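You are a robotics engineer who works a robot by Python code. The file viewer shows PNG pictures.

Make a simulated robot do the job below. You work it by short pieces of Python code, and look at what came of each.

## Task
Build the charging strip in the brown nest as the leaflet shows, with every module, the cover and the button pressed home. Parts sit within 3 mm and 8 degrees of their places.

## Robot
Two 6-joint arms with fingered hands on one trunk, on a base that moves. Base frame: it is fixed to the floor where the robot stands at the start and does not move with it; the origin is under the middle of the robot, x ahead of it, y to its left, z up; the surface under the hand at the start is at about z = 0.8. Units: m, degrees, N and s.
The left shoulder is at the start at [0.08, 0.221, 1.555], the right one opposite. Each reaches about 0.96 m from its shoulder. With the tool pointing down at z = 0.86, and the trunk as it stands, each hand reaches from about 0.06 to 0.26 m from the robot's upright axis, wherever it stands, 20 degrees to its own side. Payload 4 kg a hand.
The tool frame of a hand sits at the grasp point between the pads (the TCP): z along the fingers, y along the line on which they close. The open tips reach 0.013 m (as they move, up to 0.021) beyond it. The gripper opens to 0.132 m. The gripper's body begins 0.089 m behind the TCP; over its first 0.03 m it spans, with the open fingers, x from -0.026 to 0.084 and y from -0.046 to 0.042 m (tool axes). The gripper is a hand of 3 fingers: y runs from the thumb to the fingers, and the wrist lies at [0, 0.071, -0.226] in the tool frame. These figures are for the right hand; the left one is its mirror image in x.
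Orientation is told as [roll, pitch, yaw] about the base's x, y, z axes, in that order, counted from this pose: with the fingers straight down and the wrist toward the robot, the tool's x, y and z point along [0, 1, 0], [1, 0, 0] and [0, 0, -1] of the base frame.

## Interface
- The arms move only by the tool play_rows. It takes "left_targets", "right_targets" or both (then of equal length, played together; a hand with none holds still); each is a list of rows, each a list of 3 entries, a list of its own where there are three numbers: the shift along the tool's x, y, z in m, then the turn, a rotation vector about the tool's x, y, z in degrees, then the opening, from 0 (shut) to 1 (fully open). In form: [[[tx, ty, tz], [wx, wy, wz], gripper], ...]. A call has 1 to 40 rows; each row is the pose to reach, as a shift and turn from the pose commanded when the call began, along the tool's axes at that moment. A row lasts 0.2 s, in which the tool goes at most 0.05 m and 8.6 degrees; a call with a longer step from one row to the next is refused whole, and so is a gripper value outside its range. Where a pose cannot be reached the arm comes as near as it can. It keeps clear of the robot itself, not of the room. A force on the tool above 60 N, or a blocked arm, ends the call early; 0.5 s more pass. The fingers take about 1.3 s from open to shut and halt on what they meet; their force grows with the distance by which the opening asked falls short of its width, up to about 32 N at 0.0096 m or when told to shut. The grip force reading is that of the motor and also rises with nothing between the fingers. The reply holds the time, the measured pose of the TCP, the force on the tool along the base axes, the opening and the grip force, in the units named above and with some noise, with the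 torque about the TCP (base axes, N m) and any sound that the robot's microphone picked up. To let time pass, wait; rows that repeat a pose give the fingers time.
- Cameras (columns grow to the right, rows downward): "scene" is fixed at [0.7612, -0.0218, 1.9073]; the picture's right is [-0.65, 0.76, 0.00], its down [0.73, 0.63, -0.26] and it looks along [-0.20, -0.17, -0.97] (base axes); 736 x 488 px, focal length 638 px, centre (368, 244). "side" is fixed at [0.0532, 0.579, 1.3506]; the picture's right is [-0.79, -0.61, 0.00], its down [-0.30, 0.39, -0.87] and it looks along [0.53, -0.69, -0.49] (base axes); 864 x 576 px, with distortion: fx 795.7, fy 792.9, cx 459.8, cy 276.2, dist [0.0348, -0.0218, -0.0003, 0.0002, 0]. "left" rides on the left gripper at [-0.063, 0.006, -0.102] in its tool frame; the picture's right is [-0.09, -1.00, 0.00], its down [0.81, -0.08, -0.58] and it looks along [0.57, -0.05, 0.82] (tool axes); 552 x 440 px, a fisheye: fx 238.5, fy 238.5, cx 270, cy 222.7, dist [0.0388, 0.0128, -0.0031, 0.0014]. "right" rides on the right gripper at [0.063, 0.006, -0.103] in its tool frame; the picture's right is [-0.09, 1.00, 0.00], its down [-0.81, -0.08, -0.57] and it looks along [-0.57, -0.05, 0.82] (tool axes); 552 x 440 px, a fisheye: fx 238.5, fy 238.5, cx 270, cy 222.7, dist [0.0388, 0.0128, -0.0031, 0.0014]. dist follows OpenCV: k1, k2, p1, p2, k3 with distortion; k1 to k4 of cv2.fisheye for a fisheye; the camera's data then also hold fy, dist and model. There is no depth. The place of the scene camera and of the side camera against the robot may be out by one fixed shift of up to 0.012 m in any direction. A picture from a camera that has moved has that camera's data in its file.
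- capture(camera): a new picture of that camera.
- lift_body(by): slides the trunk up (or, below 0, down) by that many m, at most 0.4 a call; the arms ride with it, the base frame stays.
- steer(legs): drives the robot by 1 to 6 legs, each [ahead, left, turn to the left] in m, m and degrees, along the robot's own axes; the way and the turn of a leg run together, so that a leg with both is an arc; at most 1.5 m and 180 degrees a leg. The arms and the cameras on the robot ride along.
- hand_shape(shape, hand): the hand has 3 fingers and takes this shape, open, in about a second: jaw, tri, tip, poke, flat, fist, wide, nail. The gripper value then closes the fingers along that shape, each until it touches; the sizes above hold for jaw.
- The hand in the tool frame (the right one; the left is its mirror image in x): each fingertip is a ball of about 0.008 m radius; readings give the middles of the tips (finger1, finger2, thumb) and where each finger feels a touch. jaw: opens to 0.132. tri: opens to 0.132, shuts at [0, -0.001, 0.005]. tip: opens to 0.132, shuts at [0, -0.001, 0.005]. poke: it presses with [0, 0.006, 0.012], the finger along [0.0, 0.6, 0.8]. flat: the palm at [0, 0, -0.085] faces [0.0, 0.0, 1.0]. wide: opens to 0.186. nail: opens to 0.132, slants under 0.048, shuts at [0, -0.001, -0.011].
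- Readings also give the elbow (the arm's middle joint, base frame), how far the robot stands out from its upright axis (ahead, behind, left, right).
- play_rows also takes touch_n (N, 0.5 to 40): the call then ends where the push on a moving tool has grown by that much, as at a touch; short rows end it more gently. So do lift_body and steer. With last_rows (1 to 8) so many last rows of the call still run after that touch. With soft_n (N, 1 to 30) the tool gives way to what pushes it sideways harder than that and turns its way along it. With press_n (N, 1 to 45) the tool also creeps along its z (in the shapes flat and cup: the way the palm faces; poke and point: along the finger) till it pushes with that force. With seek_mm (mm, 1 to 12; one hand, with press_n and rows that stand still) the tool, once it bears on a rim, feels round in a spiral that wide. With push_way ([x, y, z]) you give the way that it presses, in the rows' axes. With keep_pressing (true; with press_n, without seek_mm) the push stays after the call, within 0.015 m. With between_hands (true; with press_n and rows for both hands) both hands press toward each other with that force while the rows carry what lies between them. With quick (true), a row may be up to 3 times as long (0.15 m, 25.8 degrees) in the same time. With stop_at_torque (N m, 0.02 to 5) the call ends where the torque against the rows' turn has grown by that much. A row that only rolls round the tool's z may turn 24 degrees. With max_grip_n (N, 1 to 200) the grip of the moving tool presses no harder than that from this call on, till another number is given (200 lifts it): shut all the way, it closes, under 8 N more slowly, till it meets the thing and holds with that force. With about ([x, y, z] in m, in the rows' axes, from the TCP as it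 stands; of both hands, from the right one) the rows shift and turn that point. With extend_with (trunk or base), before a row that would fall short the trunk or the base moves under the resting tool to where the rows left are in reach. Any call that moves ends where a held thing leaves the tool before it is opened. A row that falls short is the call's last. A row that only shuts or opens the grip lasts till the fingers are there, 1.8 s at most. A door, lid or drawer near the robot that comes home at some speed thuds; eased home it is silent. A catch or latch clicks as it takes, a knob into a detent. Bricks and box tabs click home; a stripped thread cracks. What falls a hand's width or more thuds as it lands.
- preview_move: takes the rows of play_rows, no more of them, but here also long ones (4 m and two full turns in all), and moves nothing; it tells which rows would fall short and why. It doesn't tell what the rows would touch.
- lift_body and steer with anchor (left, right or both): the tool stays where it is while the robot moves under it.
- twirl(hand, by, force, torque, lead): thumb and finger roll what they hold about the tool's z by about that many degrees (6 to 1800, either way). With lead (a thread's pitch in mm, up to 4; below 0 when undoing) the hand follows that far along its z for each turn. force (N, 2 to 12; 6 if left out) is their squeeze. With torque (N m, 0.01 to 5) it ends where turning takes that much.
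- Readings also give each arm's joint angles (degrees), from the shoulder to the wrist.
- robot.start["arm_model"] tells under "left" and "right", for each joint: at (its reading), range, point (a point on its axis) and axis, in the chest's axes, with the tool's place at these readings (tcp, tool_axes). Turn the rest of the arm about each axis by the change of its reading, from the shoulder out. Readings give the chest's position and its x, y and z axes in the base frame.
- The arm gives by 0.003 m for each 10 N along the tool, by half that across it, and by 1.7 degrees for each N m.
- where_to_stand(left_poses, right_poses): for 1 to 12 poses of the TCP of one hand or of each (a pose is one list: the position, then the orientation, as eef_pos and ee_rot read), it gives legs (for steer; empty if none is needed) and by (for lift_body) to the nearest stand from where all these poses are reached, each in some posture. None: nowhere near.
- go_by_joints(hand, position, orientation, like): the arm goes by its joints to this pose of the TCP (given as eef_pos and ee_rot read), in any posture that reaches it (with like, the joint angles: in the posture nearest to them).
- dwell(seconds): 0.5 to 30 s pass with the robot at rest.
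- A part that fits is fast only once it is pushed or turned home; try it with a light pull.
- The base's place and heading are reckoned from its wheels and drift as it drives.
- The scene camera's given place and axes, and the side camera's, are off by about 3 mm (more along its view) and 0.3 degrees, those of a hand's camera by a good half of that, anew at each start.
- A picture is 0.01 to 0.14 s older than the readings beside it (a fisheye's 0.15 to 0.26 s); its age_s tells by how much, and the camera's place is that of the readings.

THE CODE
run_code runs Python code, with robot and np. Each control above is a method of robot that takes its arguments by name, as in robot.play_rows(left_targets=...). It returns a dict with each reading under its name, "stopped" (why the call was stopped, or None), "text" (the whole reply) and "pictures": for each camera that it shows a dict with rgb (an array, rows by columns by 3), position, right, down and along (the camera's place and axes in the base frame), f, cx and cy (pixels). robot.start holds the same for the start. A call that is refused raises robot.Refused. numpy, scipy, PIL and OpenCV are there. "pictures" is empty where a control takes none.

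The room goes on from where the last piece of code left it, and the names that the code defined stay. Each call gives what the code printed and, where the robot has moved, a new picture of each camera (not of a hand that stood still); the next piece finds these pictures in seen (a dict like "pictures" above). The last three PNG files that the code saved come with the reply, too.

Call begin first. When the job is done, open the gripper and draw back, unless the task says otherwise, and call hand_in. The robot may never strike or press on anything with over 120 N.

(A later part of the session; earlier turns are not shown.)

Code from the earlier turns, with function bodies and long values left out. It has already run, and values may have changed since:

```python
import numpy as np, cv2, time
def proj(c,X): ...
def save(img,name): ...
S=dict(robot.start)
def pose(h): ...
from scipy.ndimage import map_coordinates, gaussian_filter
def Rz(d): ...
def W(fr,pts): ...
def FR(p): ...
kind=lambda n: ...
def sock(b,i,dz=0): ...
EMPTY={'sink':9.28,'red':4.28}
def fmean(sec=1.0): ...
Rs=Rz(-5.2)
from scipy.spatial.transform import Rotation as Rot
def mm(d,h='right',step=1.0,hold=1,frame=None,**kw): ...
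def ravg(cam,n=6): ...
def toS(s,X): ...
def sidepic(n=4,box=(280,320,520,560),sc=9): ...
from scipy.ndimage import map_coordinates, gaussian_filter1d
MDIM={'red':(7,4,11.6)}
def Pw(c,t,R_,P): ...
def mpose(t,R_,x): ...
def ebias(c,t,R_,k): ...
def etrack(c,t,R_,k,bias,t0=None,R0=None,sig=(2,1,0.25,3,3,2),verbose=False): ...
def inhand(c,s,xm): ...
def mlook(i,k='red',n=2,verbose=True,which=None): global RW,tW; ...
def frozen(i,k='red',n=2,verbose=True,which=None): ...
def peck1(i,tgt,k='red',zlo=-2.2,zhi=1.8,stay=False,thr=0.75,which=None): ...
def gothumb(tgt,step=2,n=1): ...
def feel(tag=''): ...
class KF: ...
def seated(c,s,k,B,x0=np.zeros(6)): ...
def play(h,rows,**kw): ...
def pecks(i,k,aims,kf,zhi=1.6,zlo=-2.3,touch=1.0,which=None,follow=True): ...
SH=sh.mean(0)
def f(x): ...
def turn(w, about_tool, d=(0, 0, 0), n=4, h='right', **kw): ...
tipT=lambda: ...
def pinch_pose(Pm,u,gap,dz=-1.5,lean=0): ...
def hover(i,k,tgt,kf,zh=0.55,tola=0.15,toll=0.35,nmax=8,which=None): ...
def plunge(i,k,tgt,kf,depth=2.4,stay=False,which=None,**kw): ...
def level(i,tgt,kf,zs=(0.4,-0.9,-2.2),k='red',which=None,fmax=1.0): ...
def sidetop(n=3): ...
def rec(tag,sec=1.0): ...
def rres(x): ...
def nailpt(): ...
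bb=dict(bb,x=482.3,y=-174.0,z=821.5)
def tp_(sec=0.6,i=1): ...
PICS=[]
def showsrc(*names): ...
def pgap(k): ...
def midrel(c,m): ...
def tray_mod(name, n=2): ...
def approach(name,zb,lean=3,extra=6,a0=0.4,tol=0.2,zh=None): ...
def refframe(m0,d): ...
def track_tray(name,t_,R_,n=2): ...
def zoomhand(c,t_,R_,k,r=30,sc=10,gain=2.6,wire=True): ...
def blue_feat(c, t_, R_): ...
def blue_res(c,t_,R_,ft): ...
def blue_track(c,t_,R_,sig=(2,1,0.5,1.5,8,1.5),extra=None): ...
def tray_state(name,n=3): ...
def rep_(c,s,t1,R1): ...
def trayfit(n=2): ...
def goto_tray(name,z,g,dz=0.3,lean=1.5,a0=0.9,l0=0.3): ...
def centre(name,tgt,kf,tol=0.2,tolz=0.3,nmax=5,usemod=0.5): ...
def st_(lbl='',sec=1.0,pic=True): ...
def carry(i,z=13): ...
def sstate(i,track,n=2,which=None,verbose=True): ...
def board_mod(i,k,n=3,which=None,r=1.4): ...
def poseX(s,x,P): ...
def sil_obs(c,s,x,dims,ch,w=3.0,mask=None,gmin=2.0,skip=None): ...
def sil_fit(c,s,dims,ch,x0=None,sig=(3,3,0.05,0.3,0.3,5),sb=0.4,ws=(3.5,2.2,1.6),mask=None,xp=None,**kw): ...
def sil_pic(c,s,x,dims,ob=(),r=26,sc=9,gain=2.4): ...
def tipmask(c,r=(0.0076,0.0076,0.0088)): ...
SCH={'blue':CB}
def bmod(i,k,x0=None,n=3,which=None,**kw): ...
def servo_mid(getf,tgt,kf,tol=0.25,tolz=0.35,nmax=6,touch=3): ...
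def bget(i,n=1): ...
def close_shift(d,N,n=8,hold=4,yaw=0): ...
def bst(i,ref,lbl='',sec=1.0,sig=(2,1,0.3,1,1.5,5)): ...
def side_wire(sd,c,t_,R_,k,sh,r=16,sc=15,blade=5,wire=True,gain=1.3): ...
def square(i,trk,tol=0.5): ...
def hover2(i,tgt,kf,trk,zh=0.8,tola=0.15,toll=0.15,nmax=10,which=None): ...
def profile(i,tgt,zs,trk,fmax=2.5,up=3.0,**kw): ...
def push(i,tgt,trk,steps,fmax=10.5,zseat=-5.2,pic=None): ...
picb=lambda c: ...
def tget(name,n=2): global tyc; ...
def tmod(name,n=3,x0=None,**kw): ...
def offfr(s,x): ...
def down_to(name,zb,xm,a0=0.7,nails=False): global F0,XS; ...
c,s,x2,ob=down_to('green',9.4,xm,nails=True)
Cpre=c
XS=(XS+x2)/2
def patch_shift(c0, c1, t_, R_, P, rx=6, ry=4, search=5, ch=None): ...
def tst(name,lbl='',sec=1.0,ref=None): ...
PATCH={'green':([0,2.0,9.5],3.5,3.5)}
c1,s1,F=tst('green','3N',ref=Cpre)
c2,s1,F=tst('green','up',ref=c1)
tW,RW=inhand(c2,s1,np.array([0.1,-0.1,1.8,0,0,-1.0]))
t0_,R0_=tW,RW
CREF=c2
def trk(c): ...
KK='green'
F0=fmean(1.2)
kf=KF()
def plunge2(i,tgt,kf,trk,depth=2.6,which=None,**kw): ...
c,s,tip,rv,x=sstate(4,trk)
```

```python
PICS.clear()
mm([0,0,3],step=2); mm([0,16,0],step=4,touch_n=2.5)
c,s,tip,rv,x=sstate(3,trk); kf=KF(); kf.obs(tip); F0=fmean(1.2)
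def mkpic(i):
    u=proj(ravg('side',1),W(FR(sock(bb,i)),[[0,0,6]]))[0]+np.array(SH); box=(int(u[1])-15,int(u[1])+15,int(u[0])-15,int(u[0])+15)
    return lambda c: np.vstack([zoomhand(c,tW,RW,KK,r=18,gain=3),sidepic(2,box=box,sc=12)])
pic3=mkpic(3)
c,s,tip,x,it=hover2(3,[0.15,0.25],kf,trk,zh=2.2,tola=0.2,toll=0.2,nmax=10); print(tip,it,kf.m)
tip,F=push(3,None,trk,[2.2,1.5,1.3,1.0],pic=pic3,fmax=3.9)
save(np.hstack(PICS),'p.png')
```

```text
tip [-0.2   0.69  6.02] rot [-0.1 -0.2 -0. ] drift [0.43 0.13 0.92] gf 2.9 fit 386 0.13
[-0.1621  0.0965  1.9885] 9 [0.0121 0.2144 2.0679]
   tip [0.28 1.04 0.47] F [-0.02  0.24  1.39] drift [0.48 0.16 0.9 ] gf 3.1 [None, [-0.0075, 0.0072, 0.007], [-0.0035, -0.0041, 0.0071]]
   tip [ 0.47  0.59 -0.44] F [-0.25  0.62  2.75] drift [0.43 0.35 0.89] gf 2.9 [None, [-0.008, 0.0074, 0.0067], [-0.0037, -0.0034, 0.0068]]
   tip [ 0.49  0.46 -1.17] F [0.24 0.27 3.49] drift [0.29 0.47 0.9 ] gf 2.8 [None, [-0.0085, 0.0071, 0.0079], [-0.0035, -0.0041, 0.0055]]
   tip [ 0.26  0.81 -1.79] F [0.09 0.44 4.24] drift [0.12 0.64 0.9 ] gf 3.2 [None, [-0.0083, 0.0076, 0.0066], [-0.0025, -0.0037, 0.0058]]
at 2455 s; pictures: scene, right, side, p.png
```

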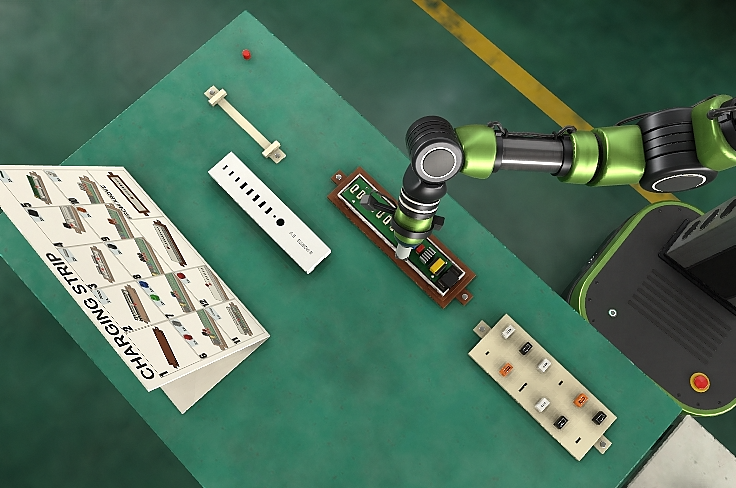

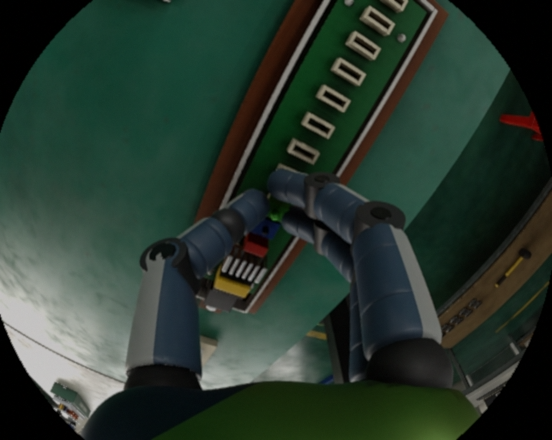

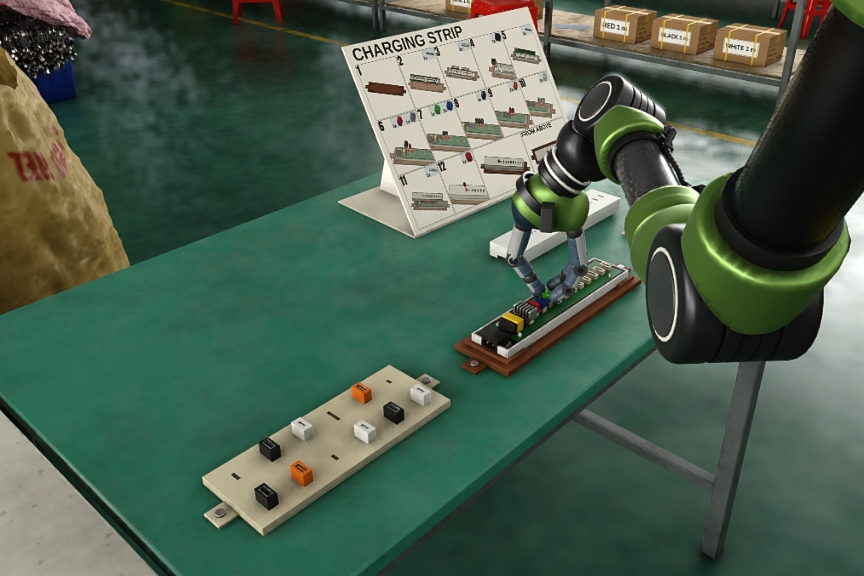

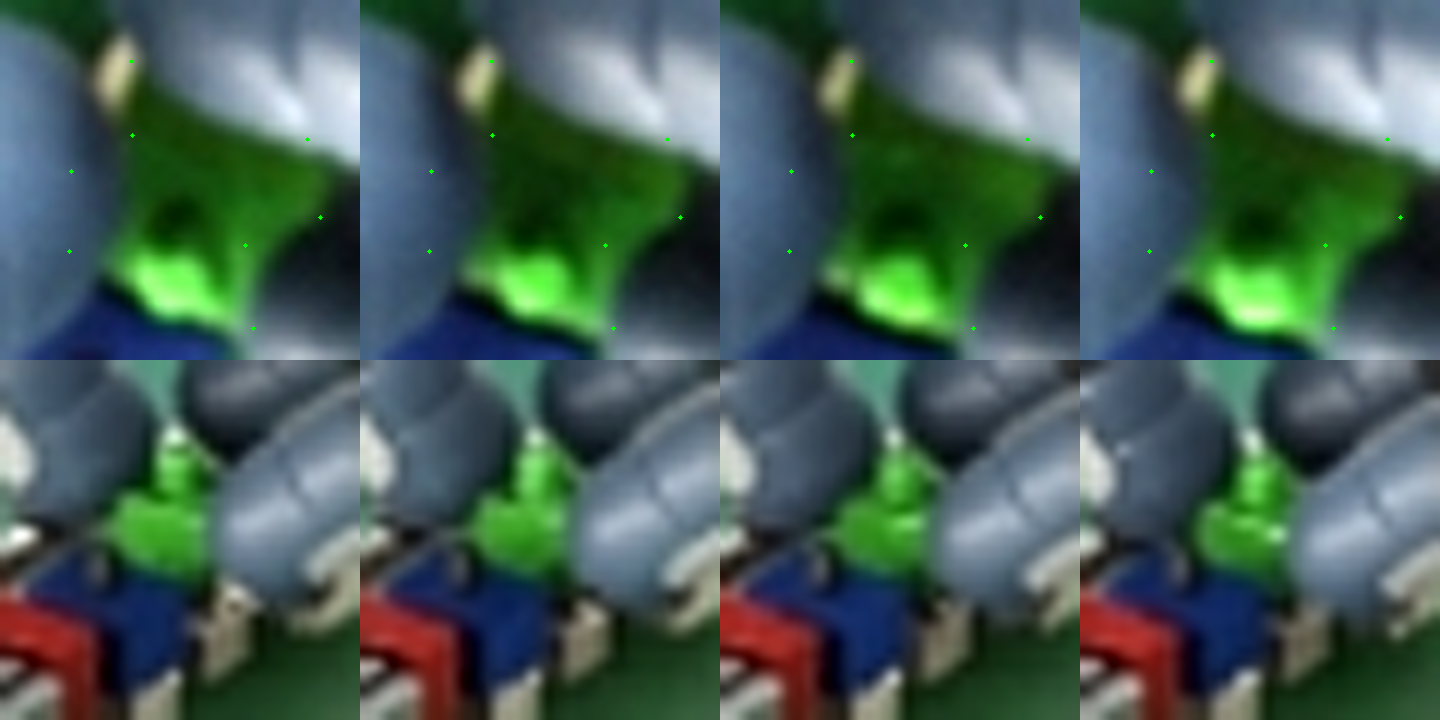

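```python
PICS.clear()
close_shift([0.9,0.4,-0.3],8.5,yaw=3.5,n=6,hold=3)
F=Rs.T@(fmean(0.8)-F0); tc=S.get('right_touch'); c,s,tip,rv,x=sstate(3,trk); print(F.round(2),tc,S['right_fingertips']); PICS.append(pic3(c))
if np.abs(F[:2]).max()<2: tip,F=push(3,None,trk,[1.5,1.5,1.5],pic=pic3,fmax=9.5,zseat=-7)
save(np.hstack(PICS),'p.png')
```

```text
tip [ 1.01  1.23 -2.88] rot [-0.4  0.2  3.7] drift [-0.88  0.67  0.86] gf 8.6 fit 426 0.21
[-0.73  0.57  4.18] [None, [-0.0092, 0.0068, 0.0064], [-0.0032, -0.0037, 0.0052]] [[0.0123, 0.0019, 0.0037], [-0.0123, 0.0115, 0.0051], [0.0004, -0.0086, 0.0041]]
   tip [ 1.22  1.18 -3.16] F [-0.43  0.7   5.79] drift [-0.78  0.83  0.85] gf 8.2 [None, [-0.0093, 0.0066, 0.006], [-0.0035, -0.0038, 0.0063]]
   tip [ 1.04  1.47 -4.11] F [-0.17  0.2   7.22] drift [-0.6   1.17  0.85] gf 8.5 [None, [-0.0092, 0.0064, 0.0064], [-0.0035, -0.0041, 0.0048]]
   tip [ 1.18  1.28 -4.92] F [-0.95  0.49  8.39] drift [-1.04  1.23  0.85] gf 8.6 [None, [-0.0089, 0.0069, 0.0065], [-0.0029, -0.0036, 0.0053]]
at 2464 s; pictures: scene, right, side, p.png
```

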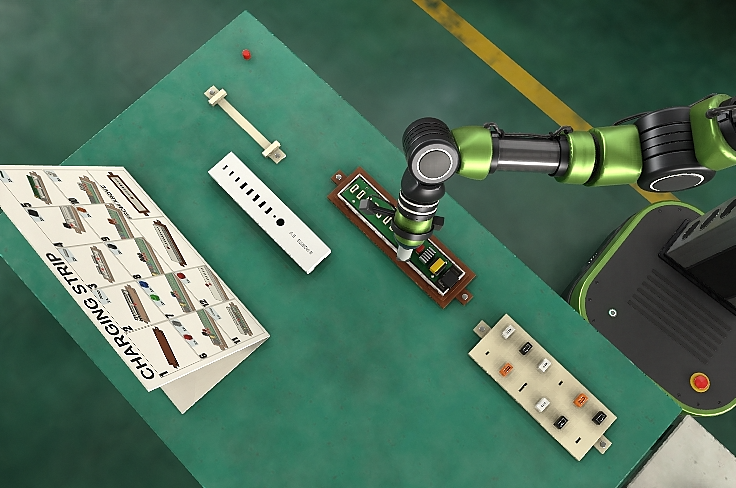

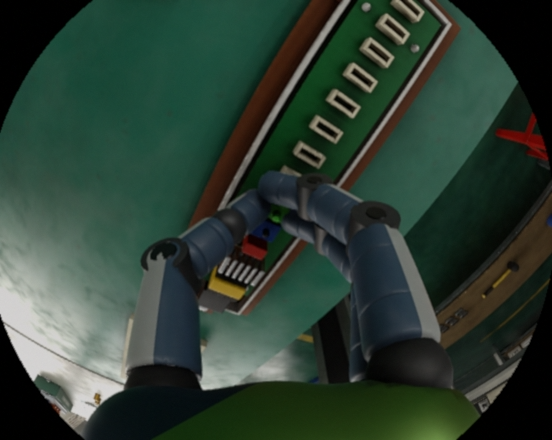

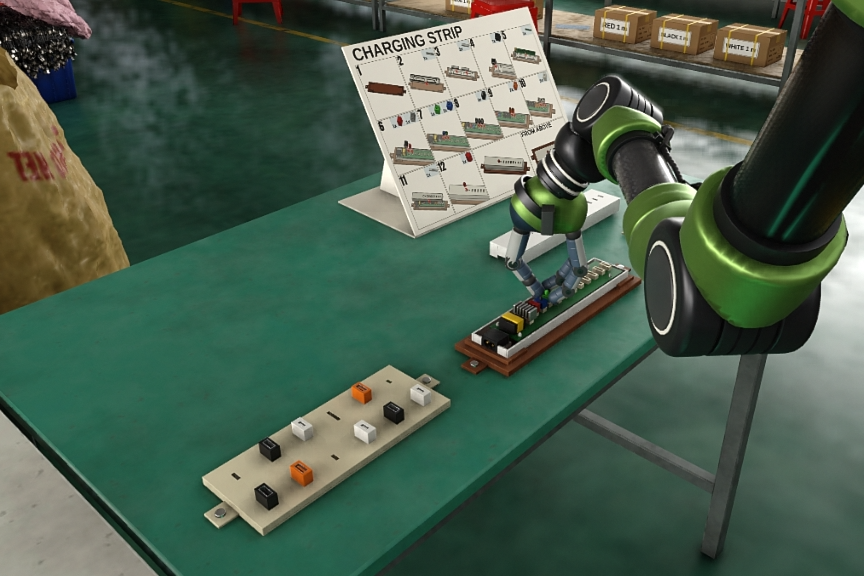

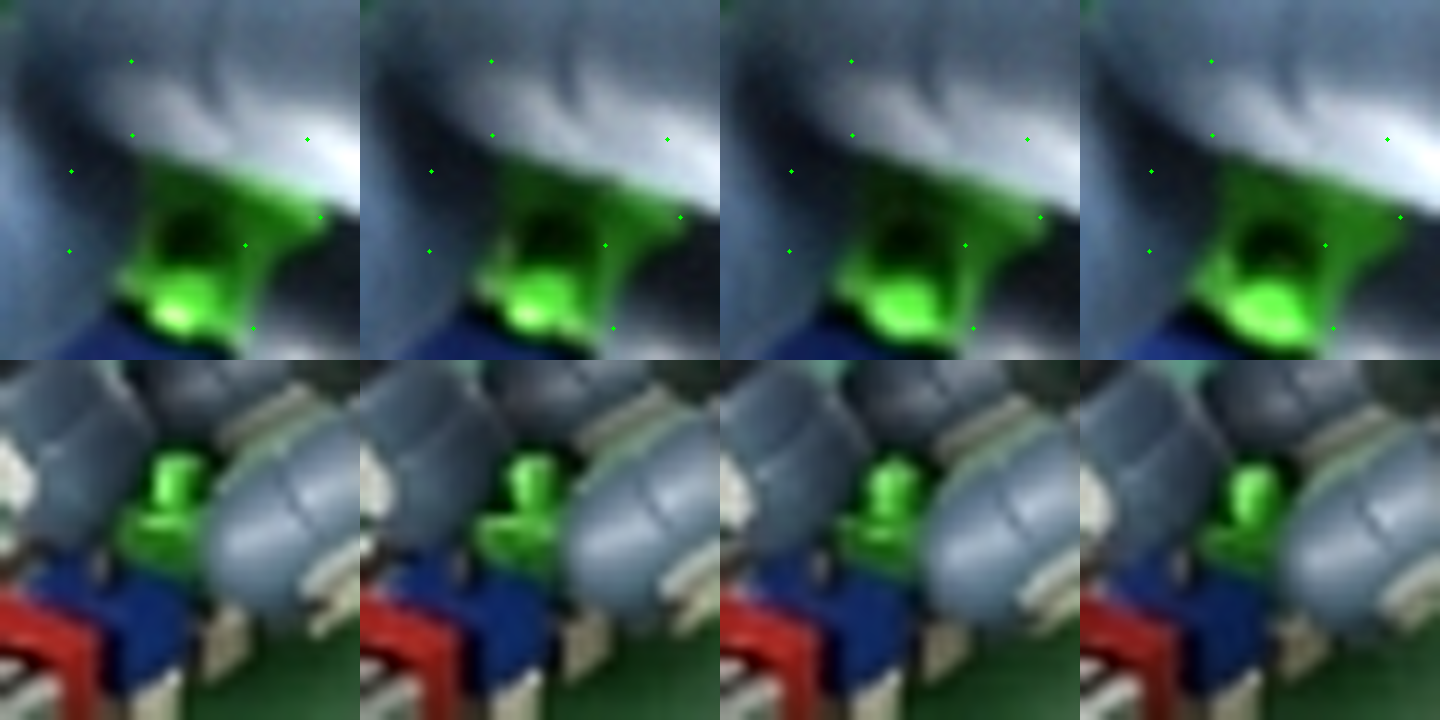

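```python
HEARD=[]
def upd(r):
    for k in [k for k in S if 'touch' in k or 'mean' in k or 'sound' in k or 'hear' in k]: S.pop(k)
    for k,v in r.items():
        if k!='pictures': S[k]=v
    for ln in r.get('text','').split('\n'):
        if any(w in ln for w in ('sound','click','thud','heard','crack','seek','felt','slid','left the')): print('>>',ln); HEARD.append(ln)
    return r
def snapped(): return any('snap' in h for h in HEARD)
def push(i,tgt,trk,steps,fmax=10.5,zseat=-5.2,pic=None):
    for dz_ in steps:
        mm([0,0,-dz_],step=1.0); kf.m[2]-=dz_
        F=Rs.T@(fmean(0.7)-F0); tc=S.get('right_touch'); c,s,tip,rv,x=sstate(i,trk,n=2,verbose=False)
        print('   tip',tip.round(2),'F',F.round(2),'drift',x.round(2),'gf',S['right_grasp_force'],[None if t is None else (np.array(t)*1000).round(1).tolist() for t in tc] if tc else None)
        if pic: PICS.append(pic(c))
        if F[2]>fmax or tip[2]<zseat or np.abs(F[:2]).max()>3 or snapped(): break
    return tip,F
PICS.clear()
tip,F=push(3,None,trk,[1.2,1.0,1.0,1.0,1.0],pic=pic3,fmax=13,zseat=-8.5)
save(np.hstack(PICS),'p.png')
```

```text
tip [ 1.09  1.16 -5.33] F [-1.17  0.66  8.98] drift [-1.3   1.44  0.87] gf 8.4 [None, [-8.4, 6.4, 5.4], [-3.2, -4.0, 3.8]]
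   tip [ 0.77  0.9  -6.74] F [-1.73  0.52  9.81] drift [-1.6   1.94  0.87] gf 7.8 [None, [-9.1, 7.2, 6.3], [-2.7, -4.4, 4.5]]
>> heard: snap
   tip [ 0.76  0.5  -8.47] F [-1.45  0.4   8.01] drift [-1.6   1.52  0.91] gf 8.3 [None, [-8.1, 6.7, 6.6], [-2.7, -3.4, 3.8]]
at 2469 s; pictures: scene, right, side, p.png
```

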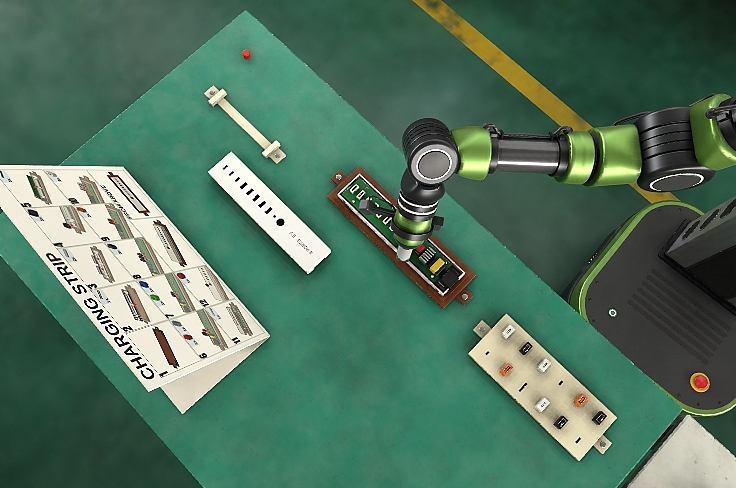

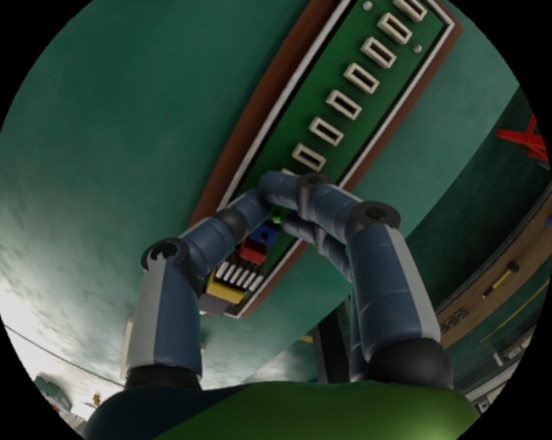

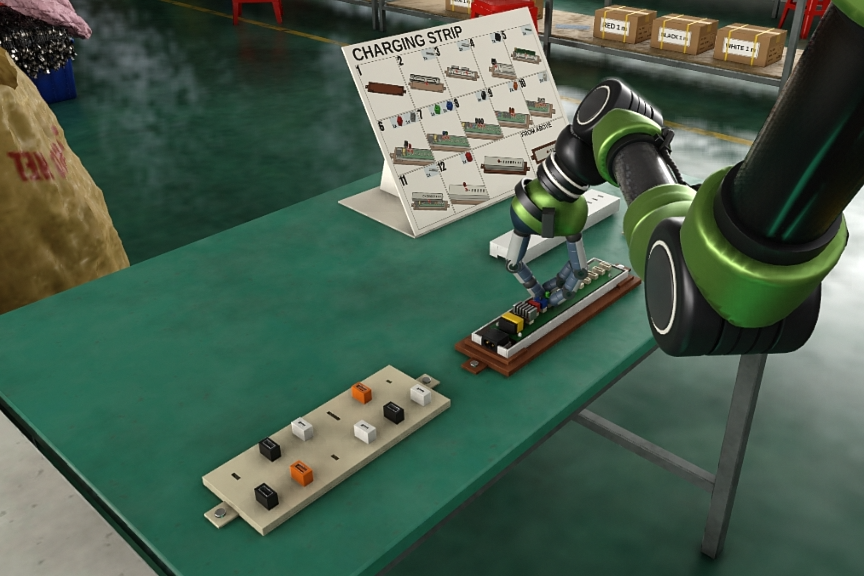

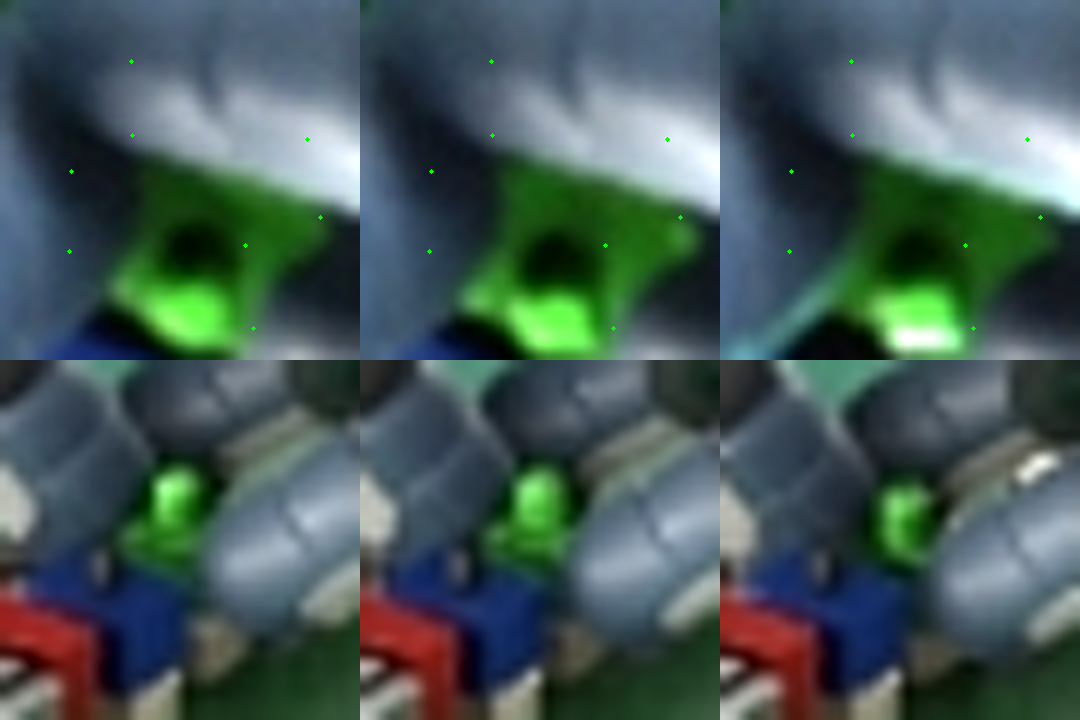

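```python
def release(g,F):
    mm([0,0,max(0,(F[2]-1.5)*0.62)],step=1.0); F1=Rs.T@(fmean(0.6)-F0); print('unloaded',F1.round(2))
    Rc=pose('right')[1]; v=Rc.T@np.array([0,0,0.001]); zs=[0,0,0.3,0.6,1.0,1.4]
    rows=[[list(map(float,v*z)),[0,0,0],float(g)] for z in zs]; play('right',rows+rows[-1:],max_grip_n=4)
    print('open',(Rs.T@(fmean(0.6)-F0)).round(2),S.get('right_touch'))
    mm([0,0,16],step=2.5)
HEARD.clear(); release(0.10,F)
c,s,xm,ob,e=bmod(3,'green',n=4); print(xm.round(2),e,HEARD)
save(np.hstack([sil_pic(c,s,xm,MDIM['green'],ob,r=30,sc=8),sidepic(4,box=(280,320,524,564),sc=12)]),'p.png')
```

```text
unloaded [ 0.25 -0.86  2.58]
open [-0.08  0.1   0.57] None
[ 0.19  0.49  0.   -0.05  0.09  2.83  0.51] 0.2494644839371173 []
at 2476 s; pictures: scene, right, side, p.png
```

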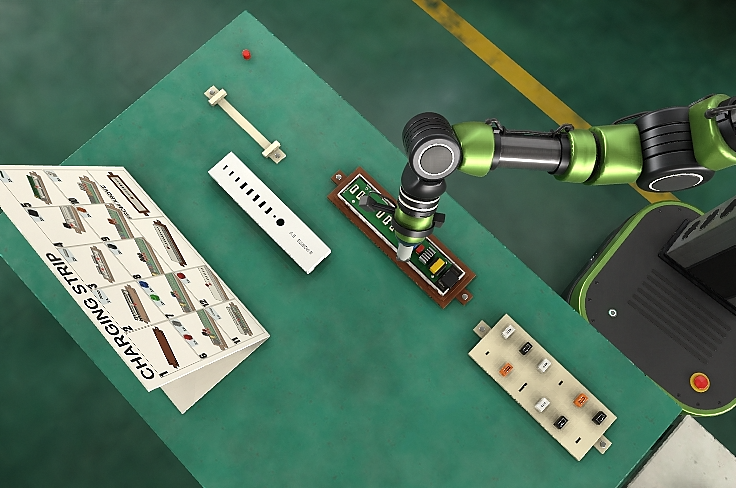

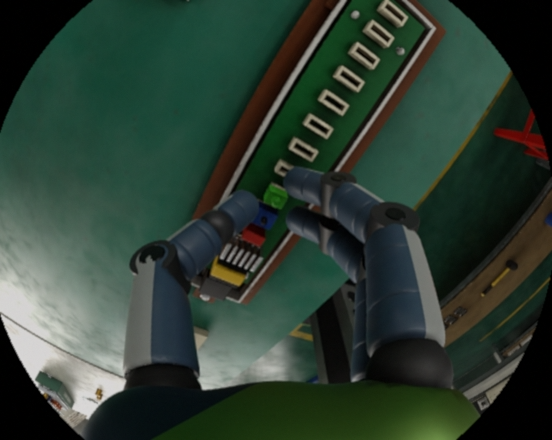

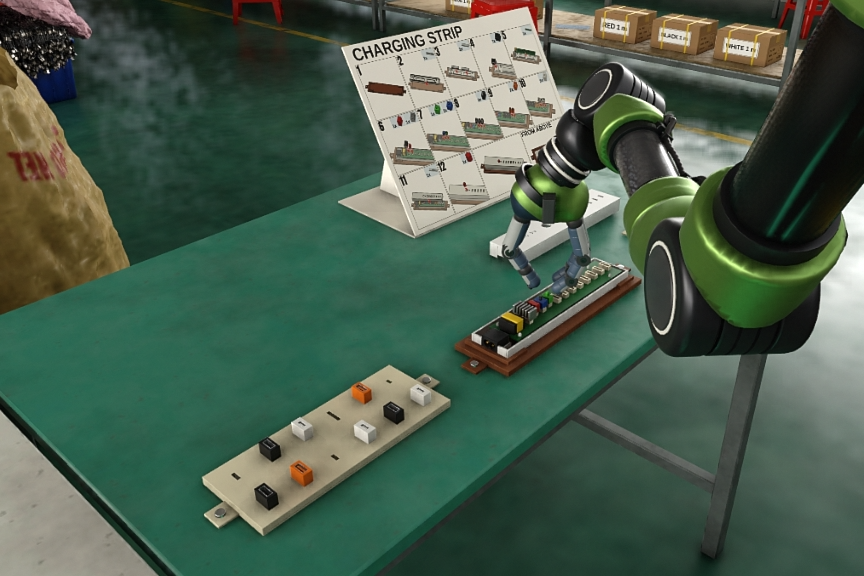

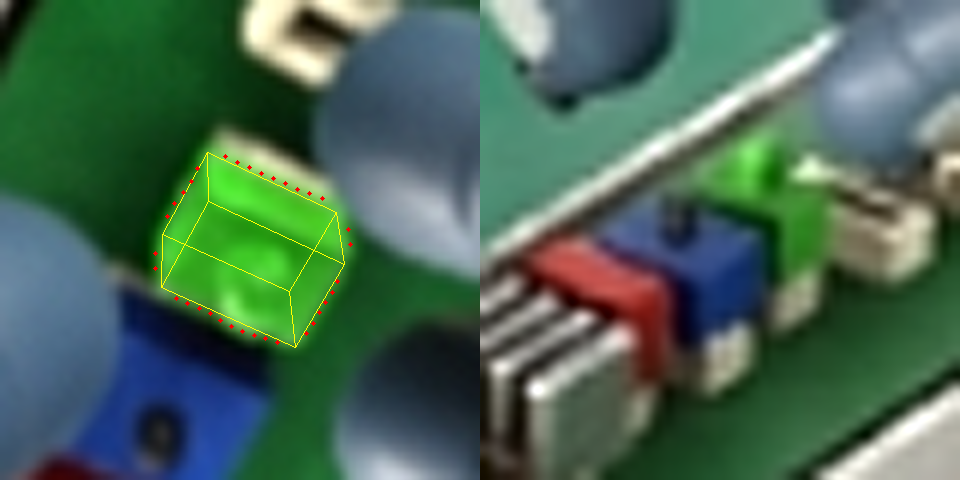

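```python
for k_ in ('black','orange','white'): MDIM[k_]=(9.8,5.5,14.0); PATCH[k_]=([0,0.5,14.0],6.5,3.5)
SCH['black']=(-0.4,-0.4,-0.2); SCH['white']=(-1,0,1.15); SCH['orange']=(1,-0.6,-0.4)
GU=(pgap('orange')+5.5-17)/132; print(GU)
name='black1'; KK=kind(name); HEARD.clear()
goto_tray(name,30,GU,dz=-0.3,lean=3,a0=0.7,l0=0)
c,s,xm,ob,e=tmod(name,n=4); print(xm.round(2),e,len(ob),midrel(c,s))
PICS.clear(); PICS.append(sil_pic(c,s,xm,MDIM[KK],ob,r=32,sc=7,gain=2))
c,s,x2,ob=down_to(name,11.3,xm); Cpre=c; spre=s
PICS.append(sil_pic(c,s,x2,MDIM[KK],ob,r=32,sc=7,gain=2))
save(np.hstack(PICS),'p.png')
```

```text
0.1465770955104415
[-0.31 -0.02 -0.   -0.01  0.05  0.49 -0.28] 0.21587351296142634 58 [ 0.5136 -0.3348 31.4428]
  mid [ 0.89 -0.34 31.52] F [-0.1 -1.7  0.2] None
  mid [ 0.81  0.42 17.7 ] F [ 0.7 -0.   0.9] None
  module [-0.31 -0.07 -0.    0.01  0.18 -0.08 -0.4 ] 0.31 54
  mid [ 0.86  0.46 17.77] F [-0.3 -0.3  0.3] None
  mid [ 0.66 -0.16 11.88] F [-0.1  0.7  0.3] None
  mid [ 0.76 -0.08 11.49] F [-0.9 -1.2 -0.4] None
  module [-0.23  0.    0.    0.17  0.24 -0.21 -0.4 ] 0.37 62 mid [ 0.77 -0.07 11.5 ]
at 2492 s; pictures: scene, right, side, p.png
```

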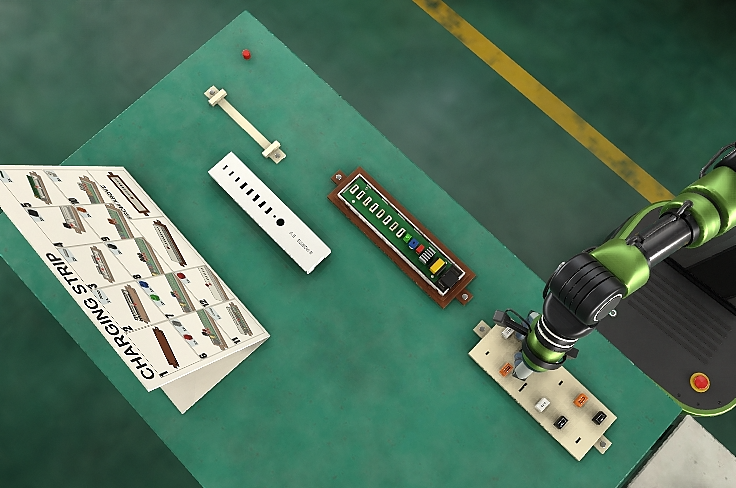

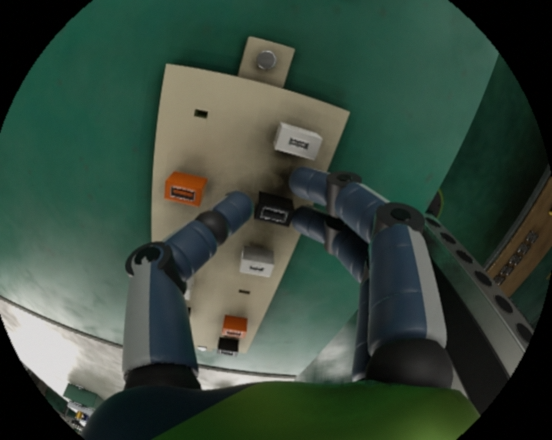

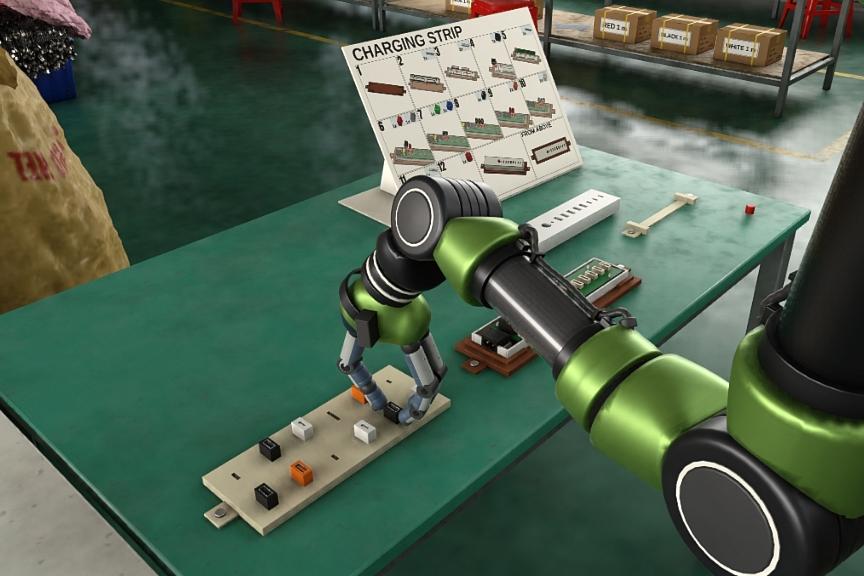

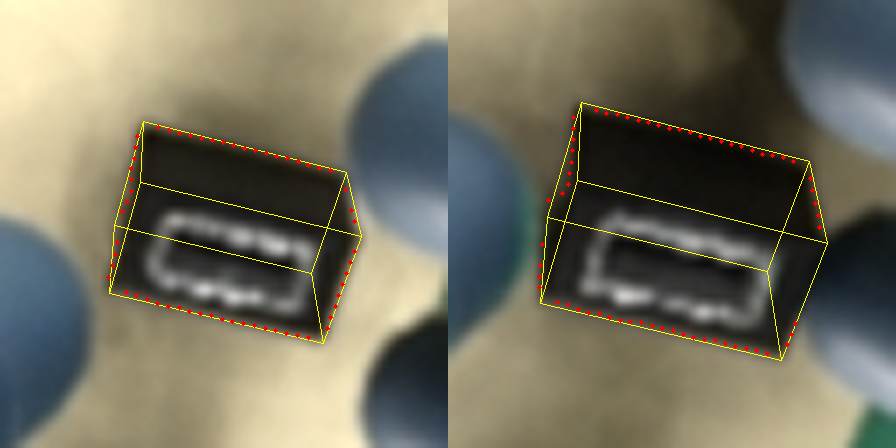

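```python
from scipy.optimize import minimize
def patch_shift(c0,c1,t_,R_,P,rx=6,ry=4,search=5):
    u=proj(c0,Pw(c0,t_,R_,[P]))[0]; ea=proj(c0,Pw(c0,t_,R_,[np.add(P,[1,0,0])]))[0]-u; el=proj(c0,Pw(c0,t_,R_,[np.add(P,[0,1,0])]))[0]-u
    A,L=np.meshgrid(np.arange(-rx,rx+.01,0.35),np.arange(-ry,ry+.01,0.35)); x0,y0=int(u[0])-36,int(u[1])-36
    def smp(c):
        im=np.log(c['rgb'][y0:y0+73,x0:x0+73].astype(float)+20); im=gaussian_filter(im,(0.6,0.6,0))-gaussian_filter(im,(3,3,0))
        def f(d):
            th=np.radians(d[2]); a=A*np.cos(th)-L*np.sin(th)+d[0]; l=A*np.sin(th)+L*np.cos(th)+d[1]; Q=u+a[...,None]*ea+l[...,None]*el
            V=np.stack([map_coordinates(im[...,k],[Q[...,1]-y0,Q[...,0]-x0],order=1) for k in range(3)],-1); return V-V.mean((0,1))
        return f
    T=smp(c0)((0,0,0)); f=smp(c1)
    def sc(d): V=f(d); return (T*V).sum()/np.sqrt((T*T).sum()*(V*V).sum()+1e-12)
    rg=np.arange(-search*0.5,search*0.5+.01,0.5); best=max(((sc((i,j,0)),i,j) for i in rg for j in rg)); d=np.array([best[1],best[2],0.])
    r=minimize(lambda d:-sc(d),d,method='Nelder-Mead',options=dict(xatol=0.01,fatol=1e-5,initial_simplex=d+np.array([[0,0,0],[.3,0,0],[0,.3,0],[0,0,2]])))
    return np.r_[r.x,-r.fun]
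def tst(name,lbl='',sec=1.0,pic=True):
    k=kind(name); F=Rs.T@(fmean(sec)-F0); tc=S.get('right_touch'); c,s=tget(name,3); s=offfr(s,XS)
    sh=patch_shift(Cpre,c,t0_,R0_,*PATCH[k],search=7)
    top=toS(s,Pw(c,t0_,R0_,[[sh[0],sh[1],MDIM[k][2]]])[0]); yw=Rot.from_matrix(Rz(s['yaw']).T@c['tR']@R0_).as_rotvec(degrees=True)[2]+sh[2]
    print(lbl,'mid',midrel(c,s).round(2),'F',F.round(2),'gf',S['right_grasp_force'],'shift',sh.round(2),'top',top.round(2),'yaw',round(yw,1),'touch z',[None if t is None else round(t[2]*1000,1) for t in tc] if tc else None)
    if pic: PICS.append(zoomhand(c,t0_,R0_,k,r=26,sc=8,gain=3))
    return c,s,F,sh,top,yw
XS=(XS+x2)/2; t0_,R0_=inhand(Cpre,offfr(spre,XS),np.array([0,0,0,0,0,XS[5]])); PICS.clear(); PICS.append(zoomhand(Cpre,t0_,R0_,KK,r=26,sc=8,gain=3))
close_shift([0.4,0.2,0],3,yaw=0.7); r1=tst(name,'3N')
mm([0.1,0.0,2.5],step=0.8); r2=tst(name,'up',pic=False)
close_shift([1.1,0.4,0],9,yaw=2,n=6); r3=tst(name,'9N')
save(np.hstack(PICS),'p.png')
```

```text
3N mid [ 0.56  0.75 11.46] F [ 2.24 -0.45  0.68] gf 3.2 shift [-1.32 -0.28  0.76  0.92] top [-1.47  0.55 13.97] yaw 1.1 touch z [None, 4.6, 5.0]
up mid [ 0.71  0.44 13.66] F [ 0.8  -0.15  0.05] gf 2.8 shift [-1.4  -0.32  0.48  0.94] top [-1.4   0.19 16.17] yaw 0.8 touch z [None, 4.6, 4.5]
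9N mid [ 1.61  0.78 13.69] F [-0.2   0.03  0.29] gf 8.7 shift [-1.88 -0.27  0.2   0.91] top [-0.97  0.51 16.21] yaw 2.4 touch z [None, 5.2, 4.0]
at 2503 s; pictures: scene, right, side, p.png
```

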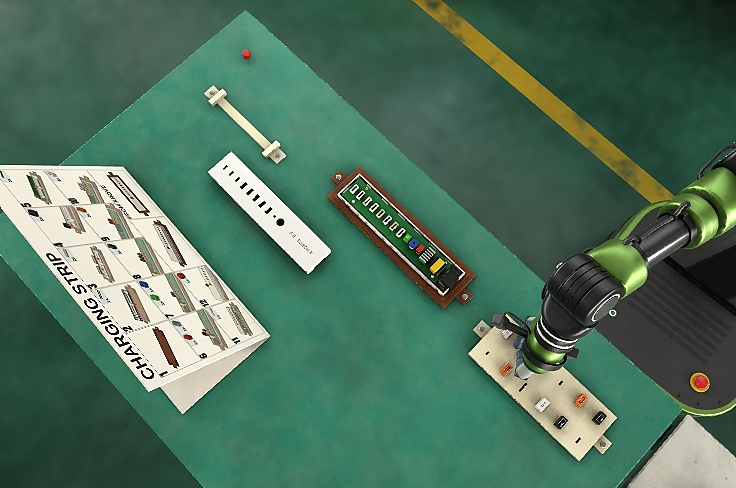

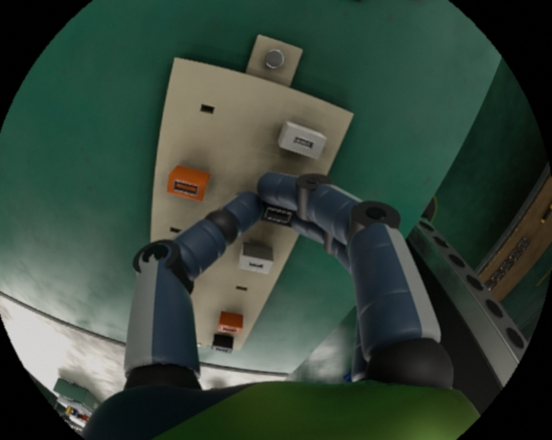

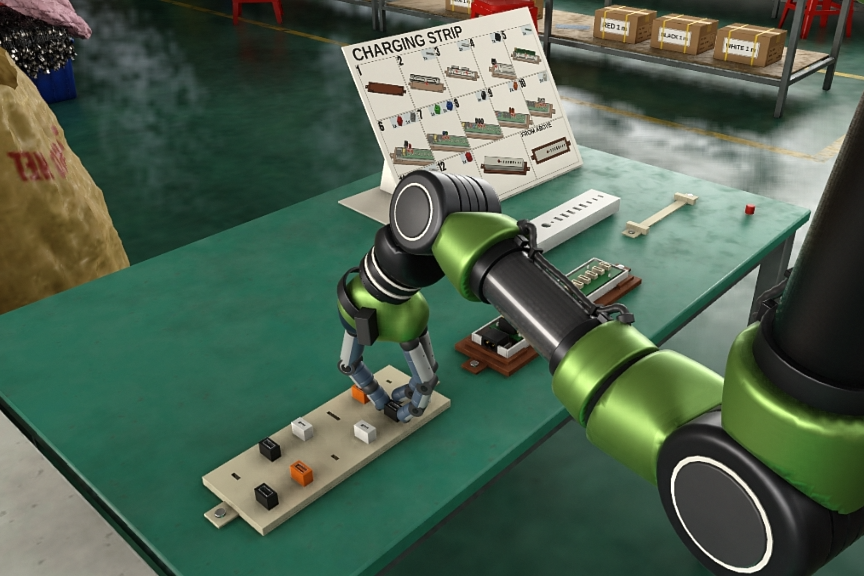

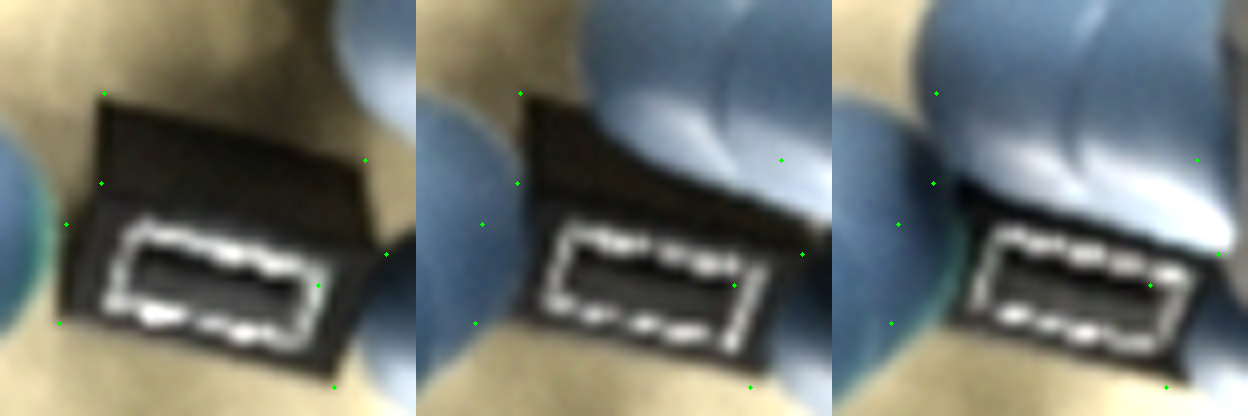

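```python
def setpose(c,s,tip,lift,rot):
    R=Rot.from_euler('xyz',rot,degrees=True).as_matrix(); o=np.r_[tip,lift-5]+R@np.array([0,0,5.0])
    return inhand(c,s,np.r_[o,rot])
c,s,F,sh,top,yw=r3
tW,RW=setpose(c,s,[0.1,0.3],top[2]-14,[0,-3.3,0.4]); CREF=c
def trk(c):
    try: return patch_shift(CREF,c,tW,RW,*PATCH[KK],search=4)
    except Exception as ex: return np.full(4,np.nan)
mm([0,0,16],step=1.2); c,s=tget(name,3); print('spring-back',trk(c).round(2)); EMPTY[name]=6.28
carry(4,z=12); F0=fmean(1.2)
c,s,tip,rv,x=square(4,trk); kf=KF(); kf.obs(tip); pic=mkpic(4); PICS.clear(); PICS.append(pic(c))
c,s,tip,x,it=hover2(4,[0.0,0.2],kf,trk,zh=2.2,tola=0.2,toll=0.2,nmax=8); print(tip,it,kf.m)
tip,F=push(4,None,trk,[2.5,2.0,2.0],pic=pic,fmax=6)
save(np.hstack(PICS),'p.png')
```

```text
spring-back [-0.01 -0.01  0.15  0.99]
tip [-0.1   0.01  5.75] rot [ 0.3  0.3 -0.4] drift [ 0.02  0.31 -0.42  0.85] gf 8.6 fit 341 0.18
[-0.135   0.1454  2.4805] 4 [-0.0472  0.1191  2.3731]
   tip [0.34 0.11 0.22] F [0.07 0.33 0.94] drift [-0.06  0.31 -2.14  0.84] gf 9.2 [None, [-9.3, 11.9, 4.9], [-2.8, -7.2, 4.1]]
   tip [-0.11  0.45 -0.94] F [ 0.74 -0.06  2.46] drift [-0.15  0.49  0.41  0.8 ] gf 8.8 [None, [-9.6, 12.6, 5.5], [-3.6, -7.0, 4.6]]
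   tip [-0.04  0.54 -2.03] F [0.69 0.24 4.8 ] drift [-0.32  0.8  -1.43  0.85] gf 8.7 [None, [-8.9, 12.0, 4.8], [-3.2, -6.8, 4.5]]
at 2528 s; pictures: scene, right, side, p.png
```

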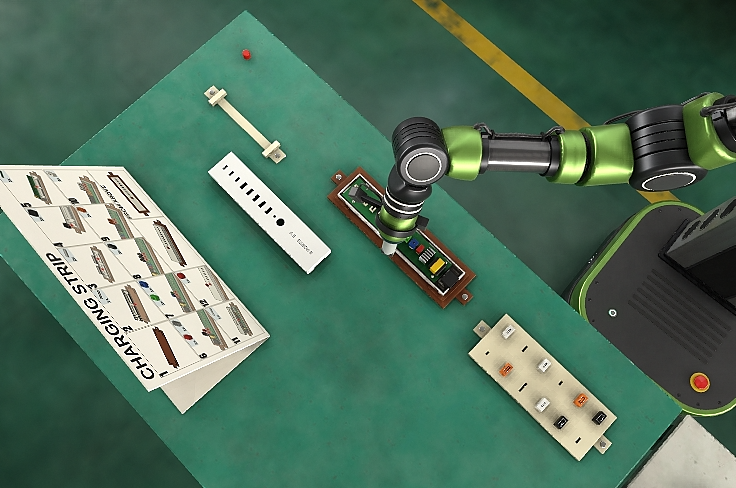

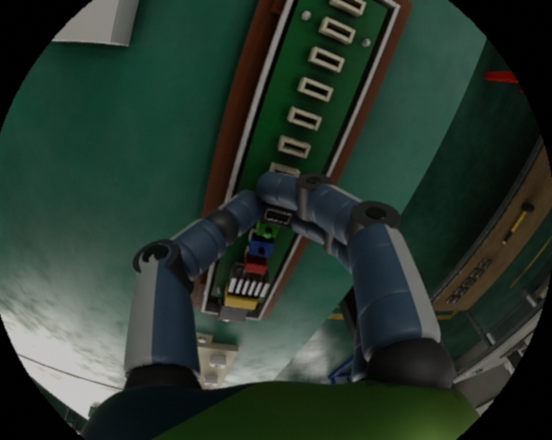

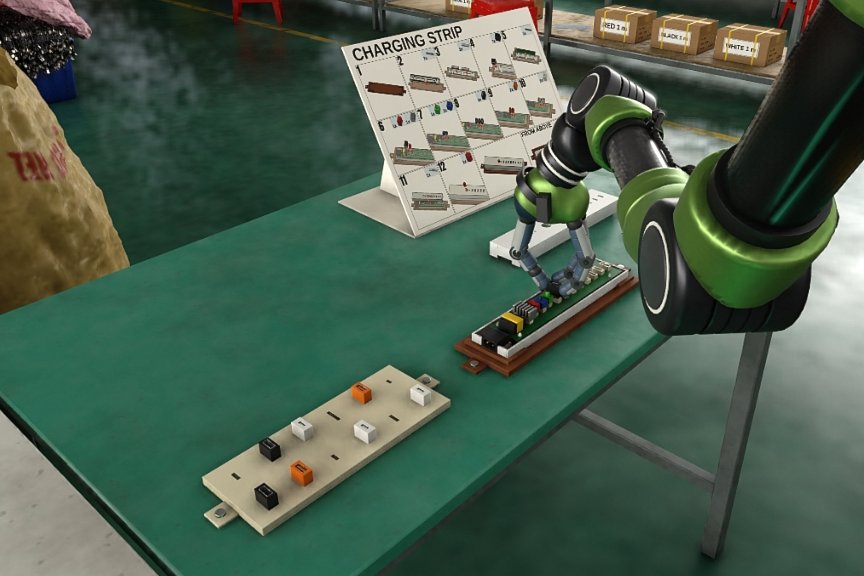

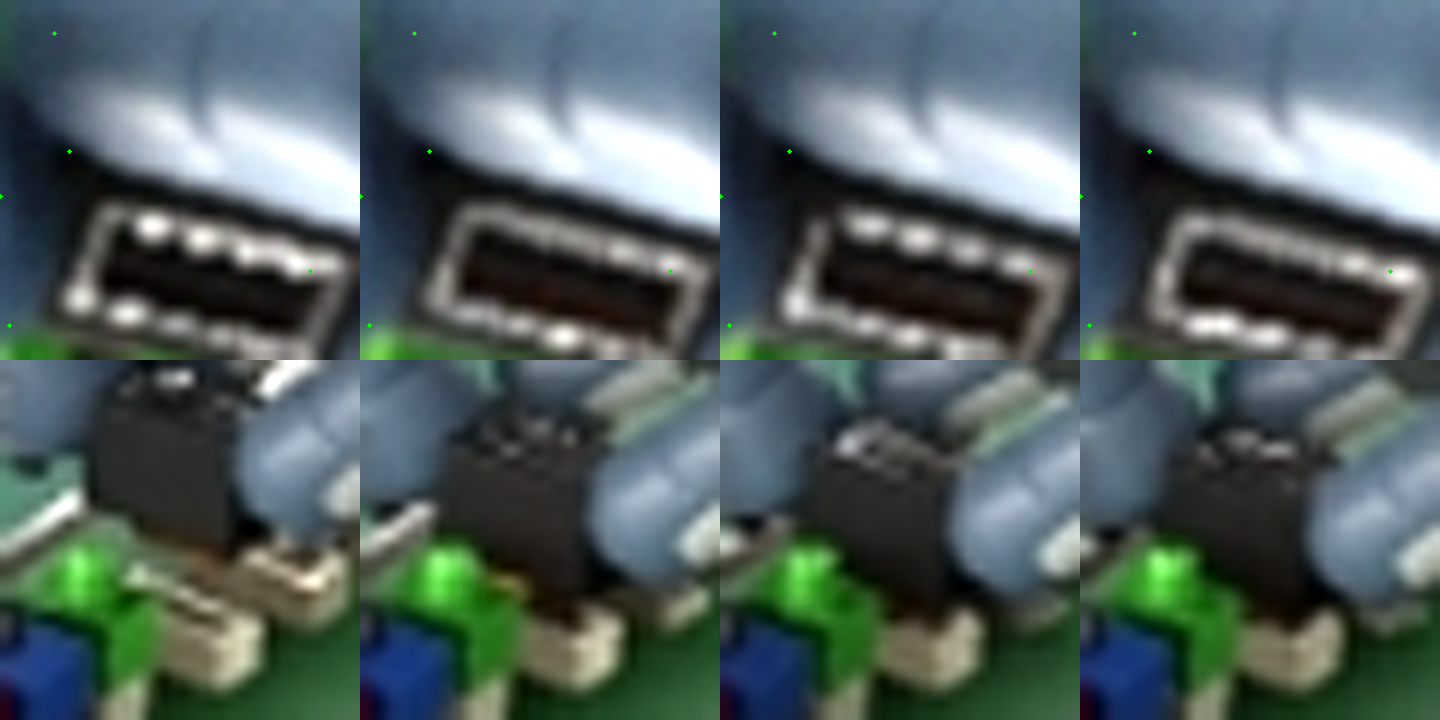

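```python
def push(i,tgt,trk,steps,fmax=13,zseat=-9,pic=None):
    global BLOCKED; BLOCKED=False
    for dz_ in steps:
        mm([0,0,-dz_],step=1.0); kf.m[2]-=dz_
        F=Rs.T@(fmean(0.7)-F0); tc=S.get('right_touch'); c,s,tip,rv,x=sstate(i,trk,n=2,verbose=False); ex=F[2]-1.45*(1.0-tip[2])
        print('   tip',tip.round(2),'F',F.round(2),'excess',round(ex,1),'drift',x.round(2),'gf',S['right_grasp_force'],[None if t is None else round(t[2]*1000,1) for t in tc] if tc else None)
        if pic: PICS.append(pic(c))
        if snapped(): break
        if ex>2.0 and tip[2]>-4.5: BLOCKED=True; print('BLOCKED'); break
        if F[2]>fmax or tip[2]<zseat or np.abs(F[:2]).max()>3: break
    return tip,F
PICS.clear()
tip,F=push(4,None,trk,[1.8,1.8,1.5,1.2,1.0,1.0,1.0],pic=pic)
save(np.hstack(PICS[-4:]),'p.png')
```

```text
tip [ 0.23  0.22 -3.23] F [0.04 0.16 6.03] excess -0.1 drift [-0.29  0.92 -2.57  0.85] gf 8.9 [None, 4.5, 3.1]
   tip [ 0.24  0.63 -4.39] F [0.46 0.22 7.99] excess 0.2 drift [-0.44  1.17 -1.93  0.81] gf 9.4 [None, 4.4, 3.9]
   tip [ 0.72  0.21 -4.78] F [-0.48  0.21  8.71] excess 0.3 drift [-0.6   1.28 -4.3   0.8 ] gf 9.4 [None, 3.8, 4.2]
>> heard: snap
   tip [ 0.59  0.43 -6.63] F [-0.4   0.06  7.76] excess -3.3 drift [-1.    1.28 -1.4   0.8 ] gf 9.5 [None, 3.9, 4.2]
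at 2535 s; pictures: scene, right, side, p.png
```

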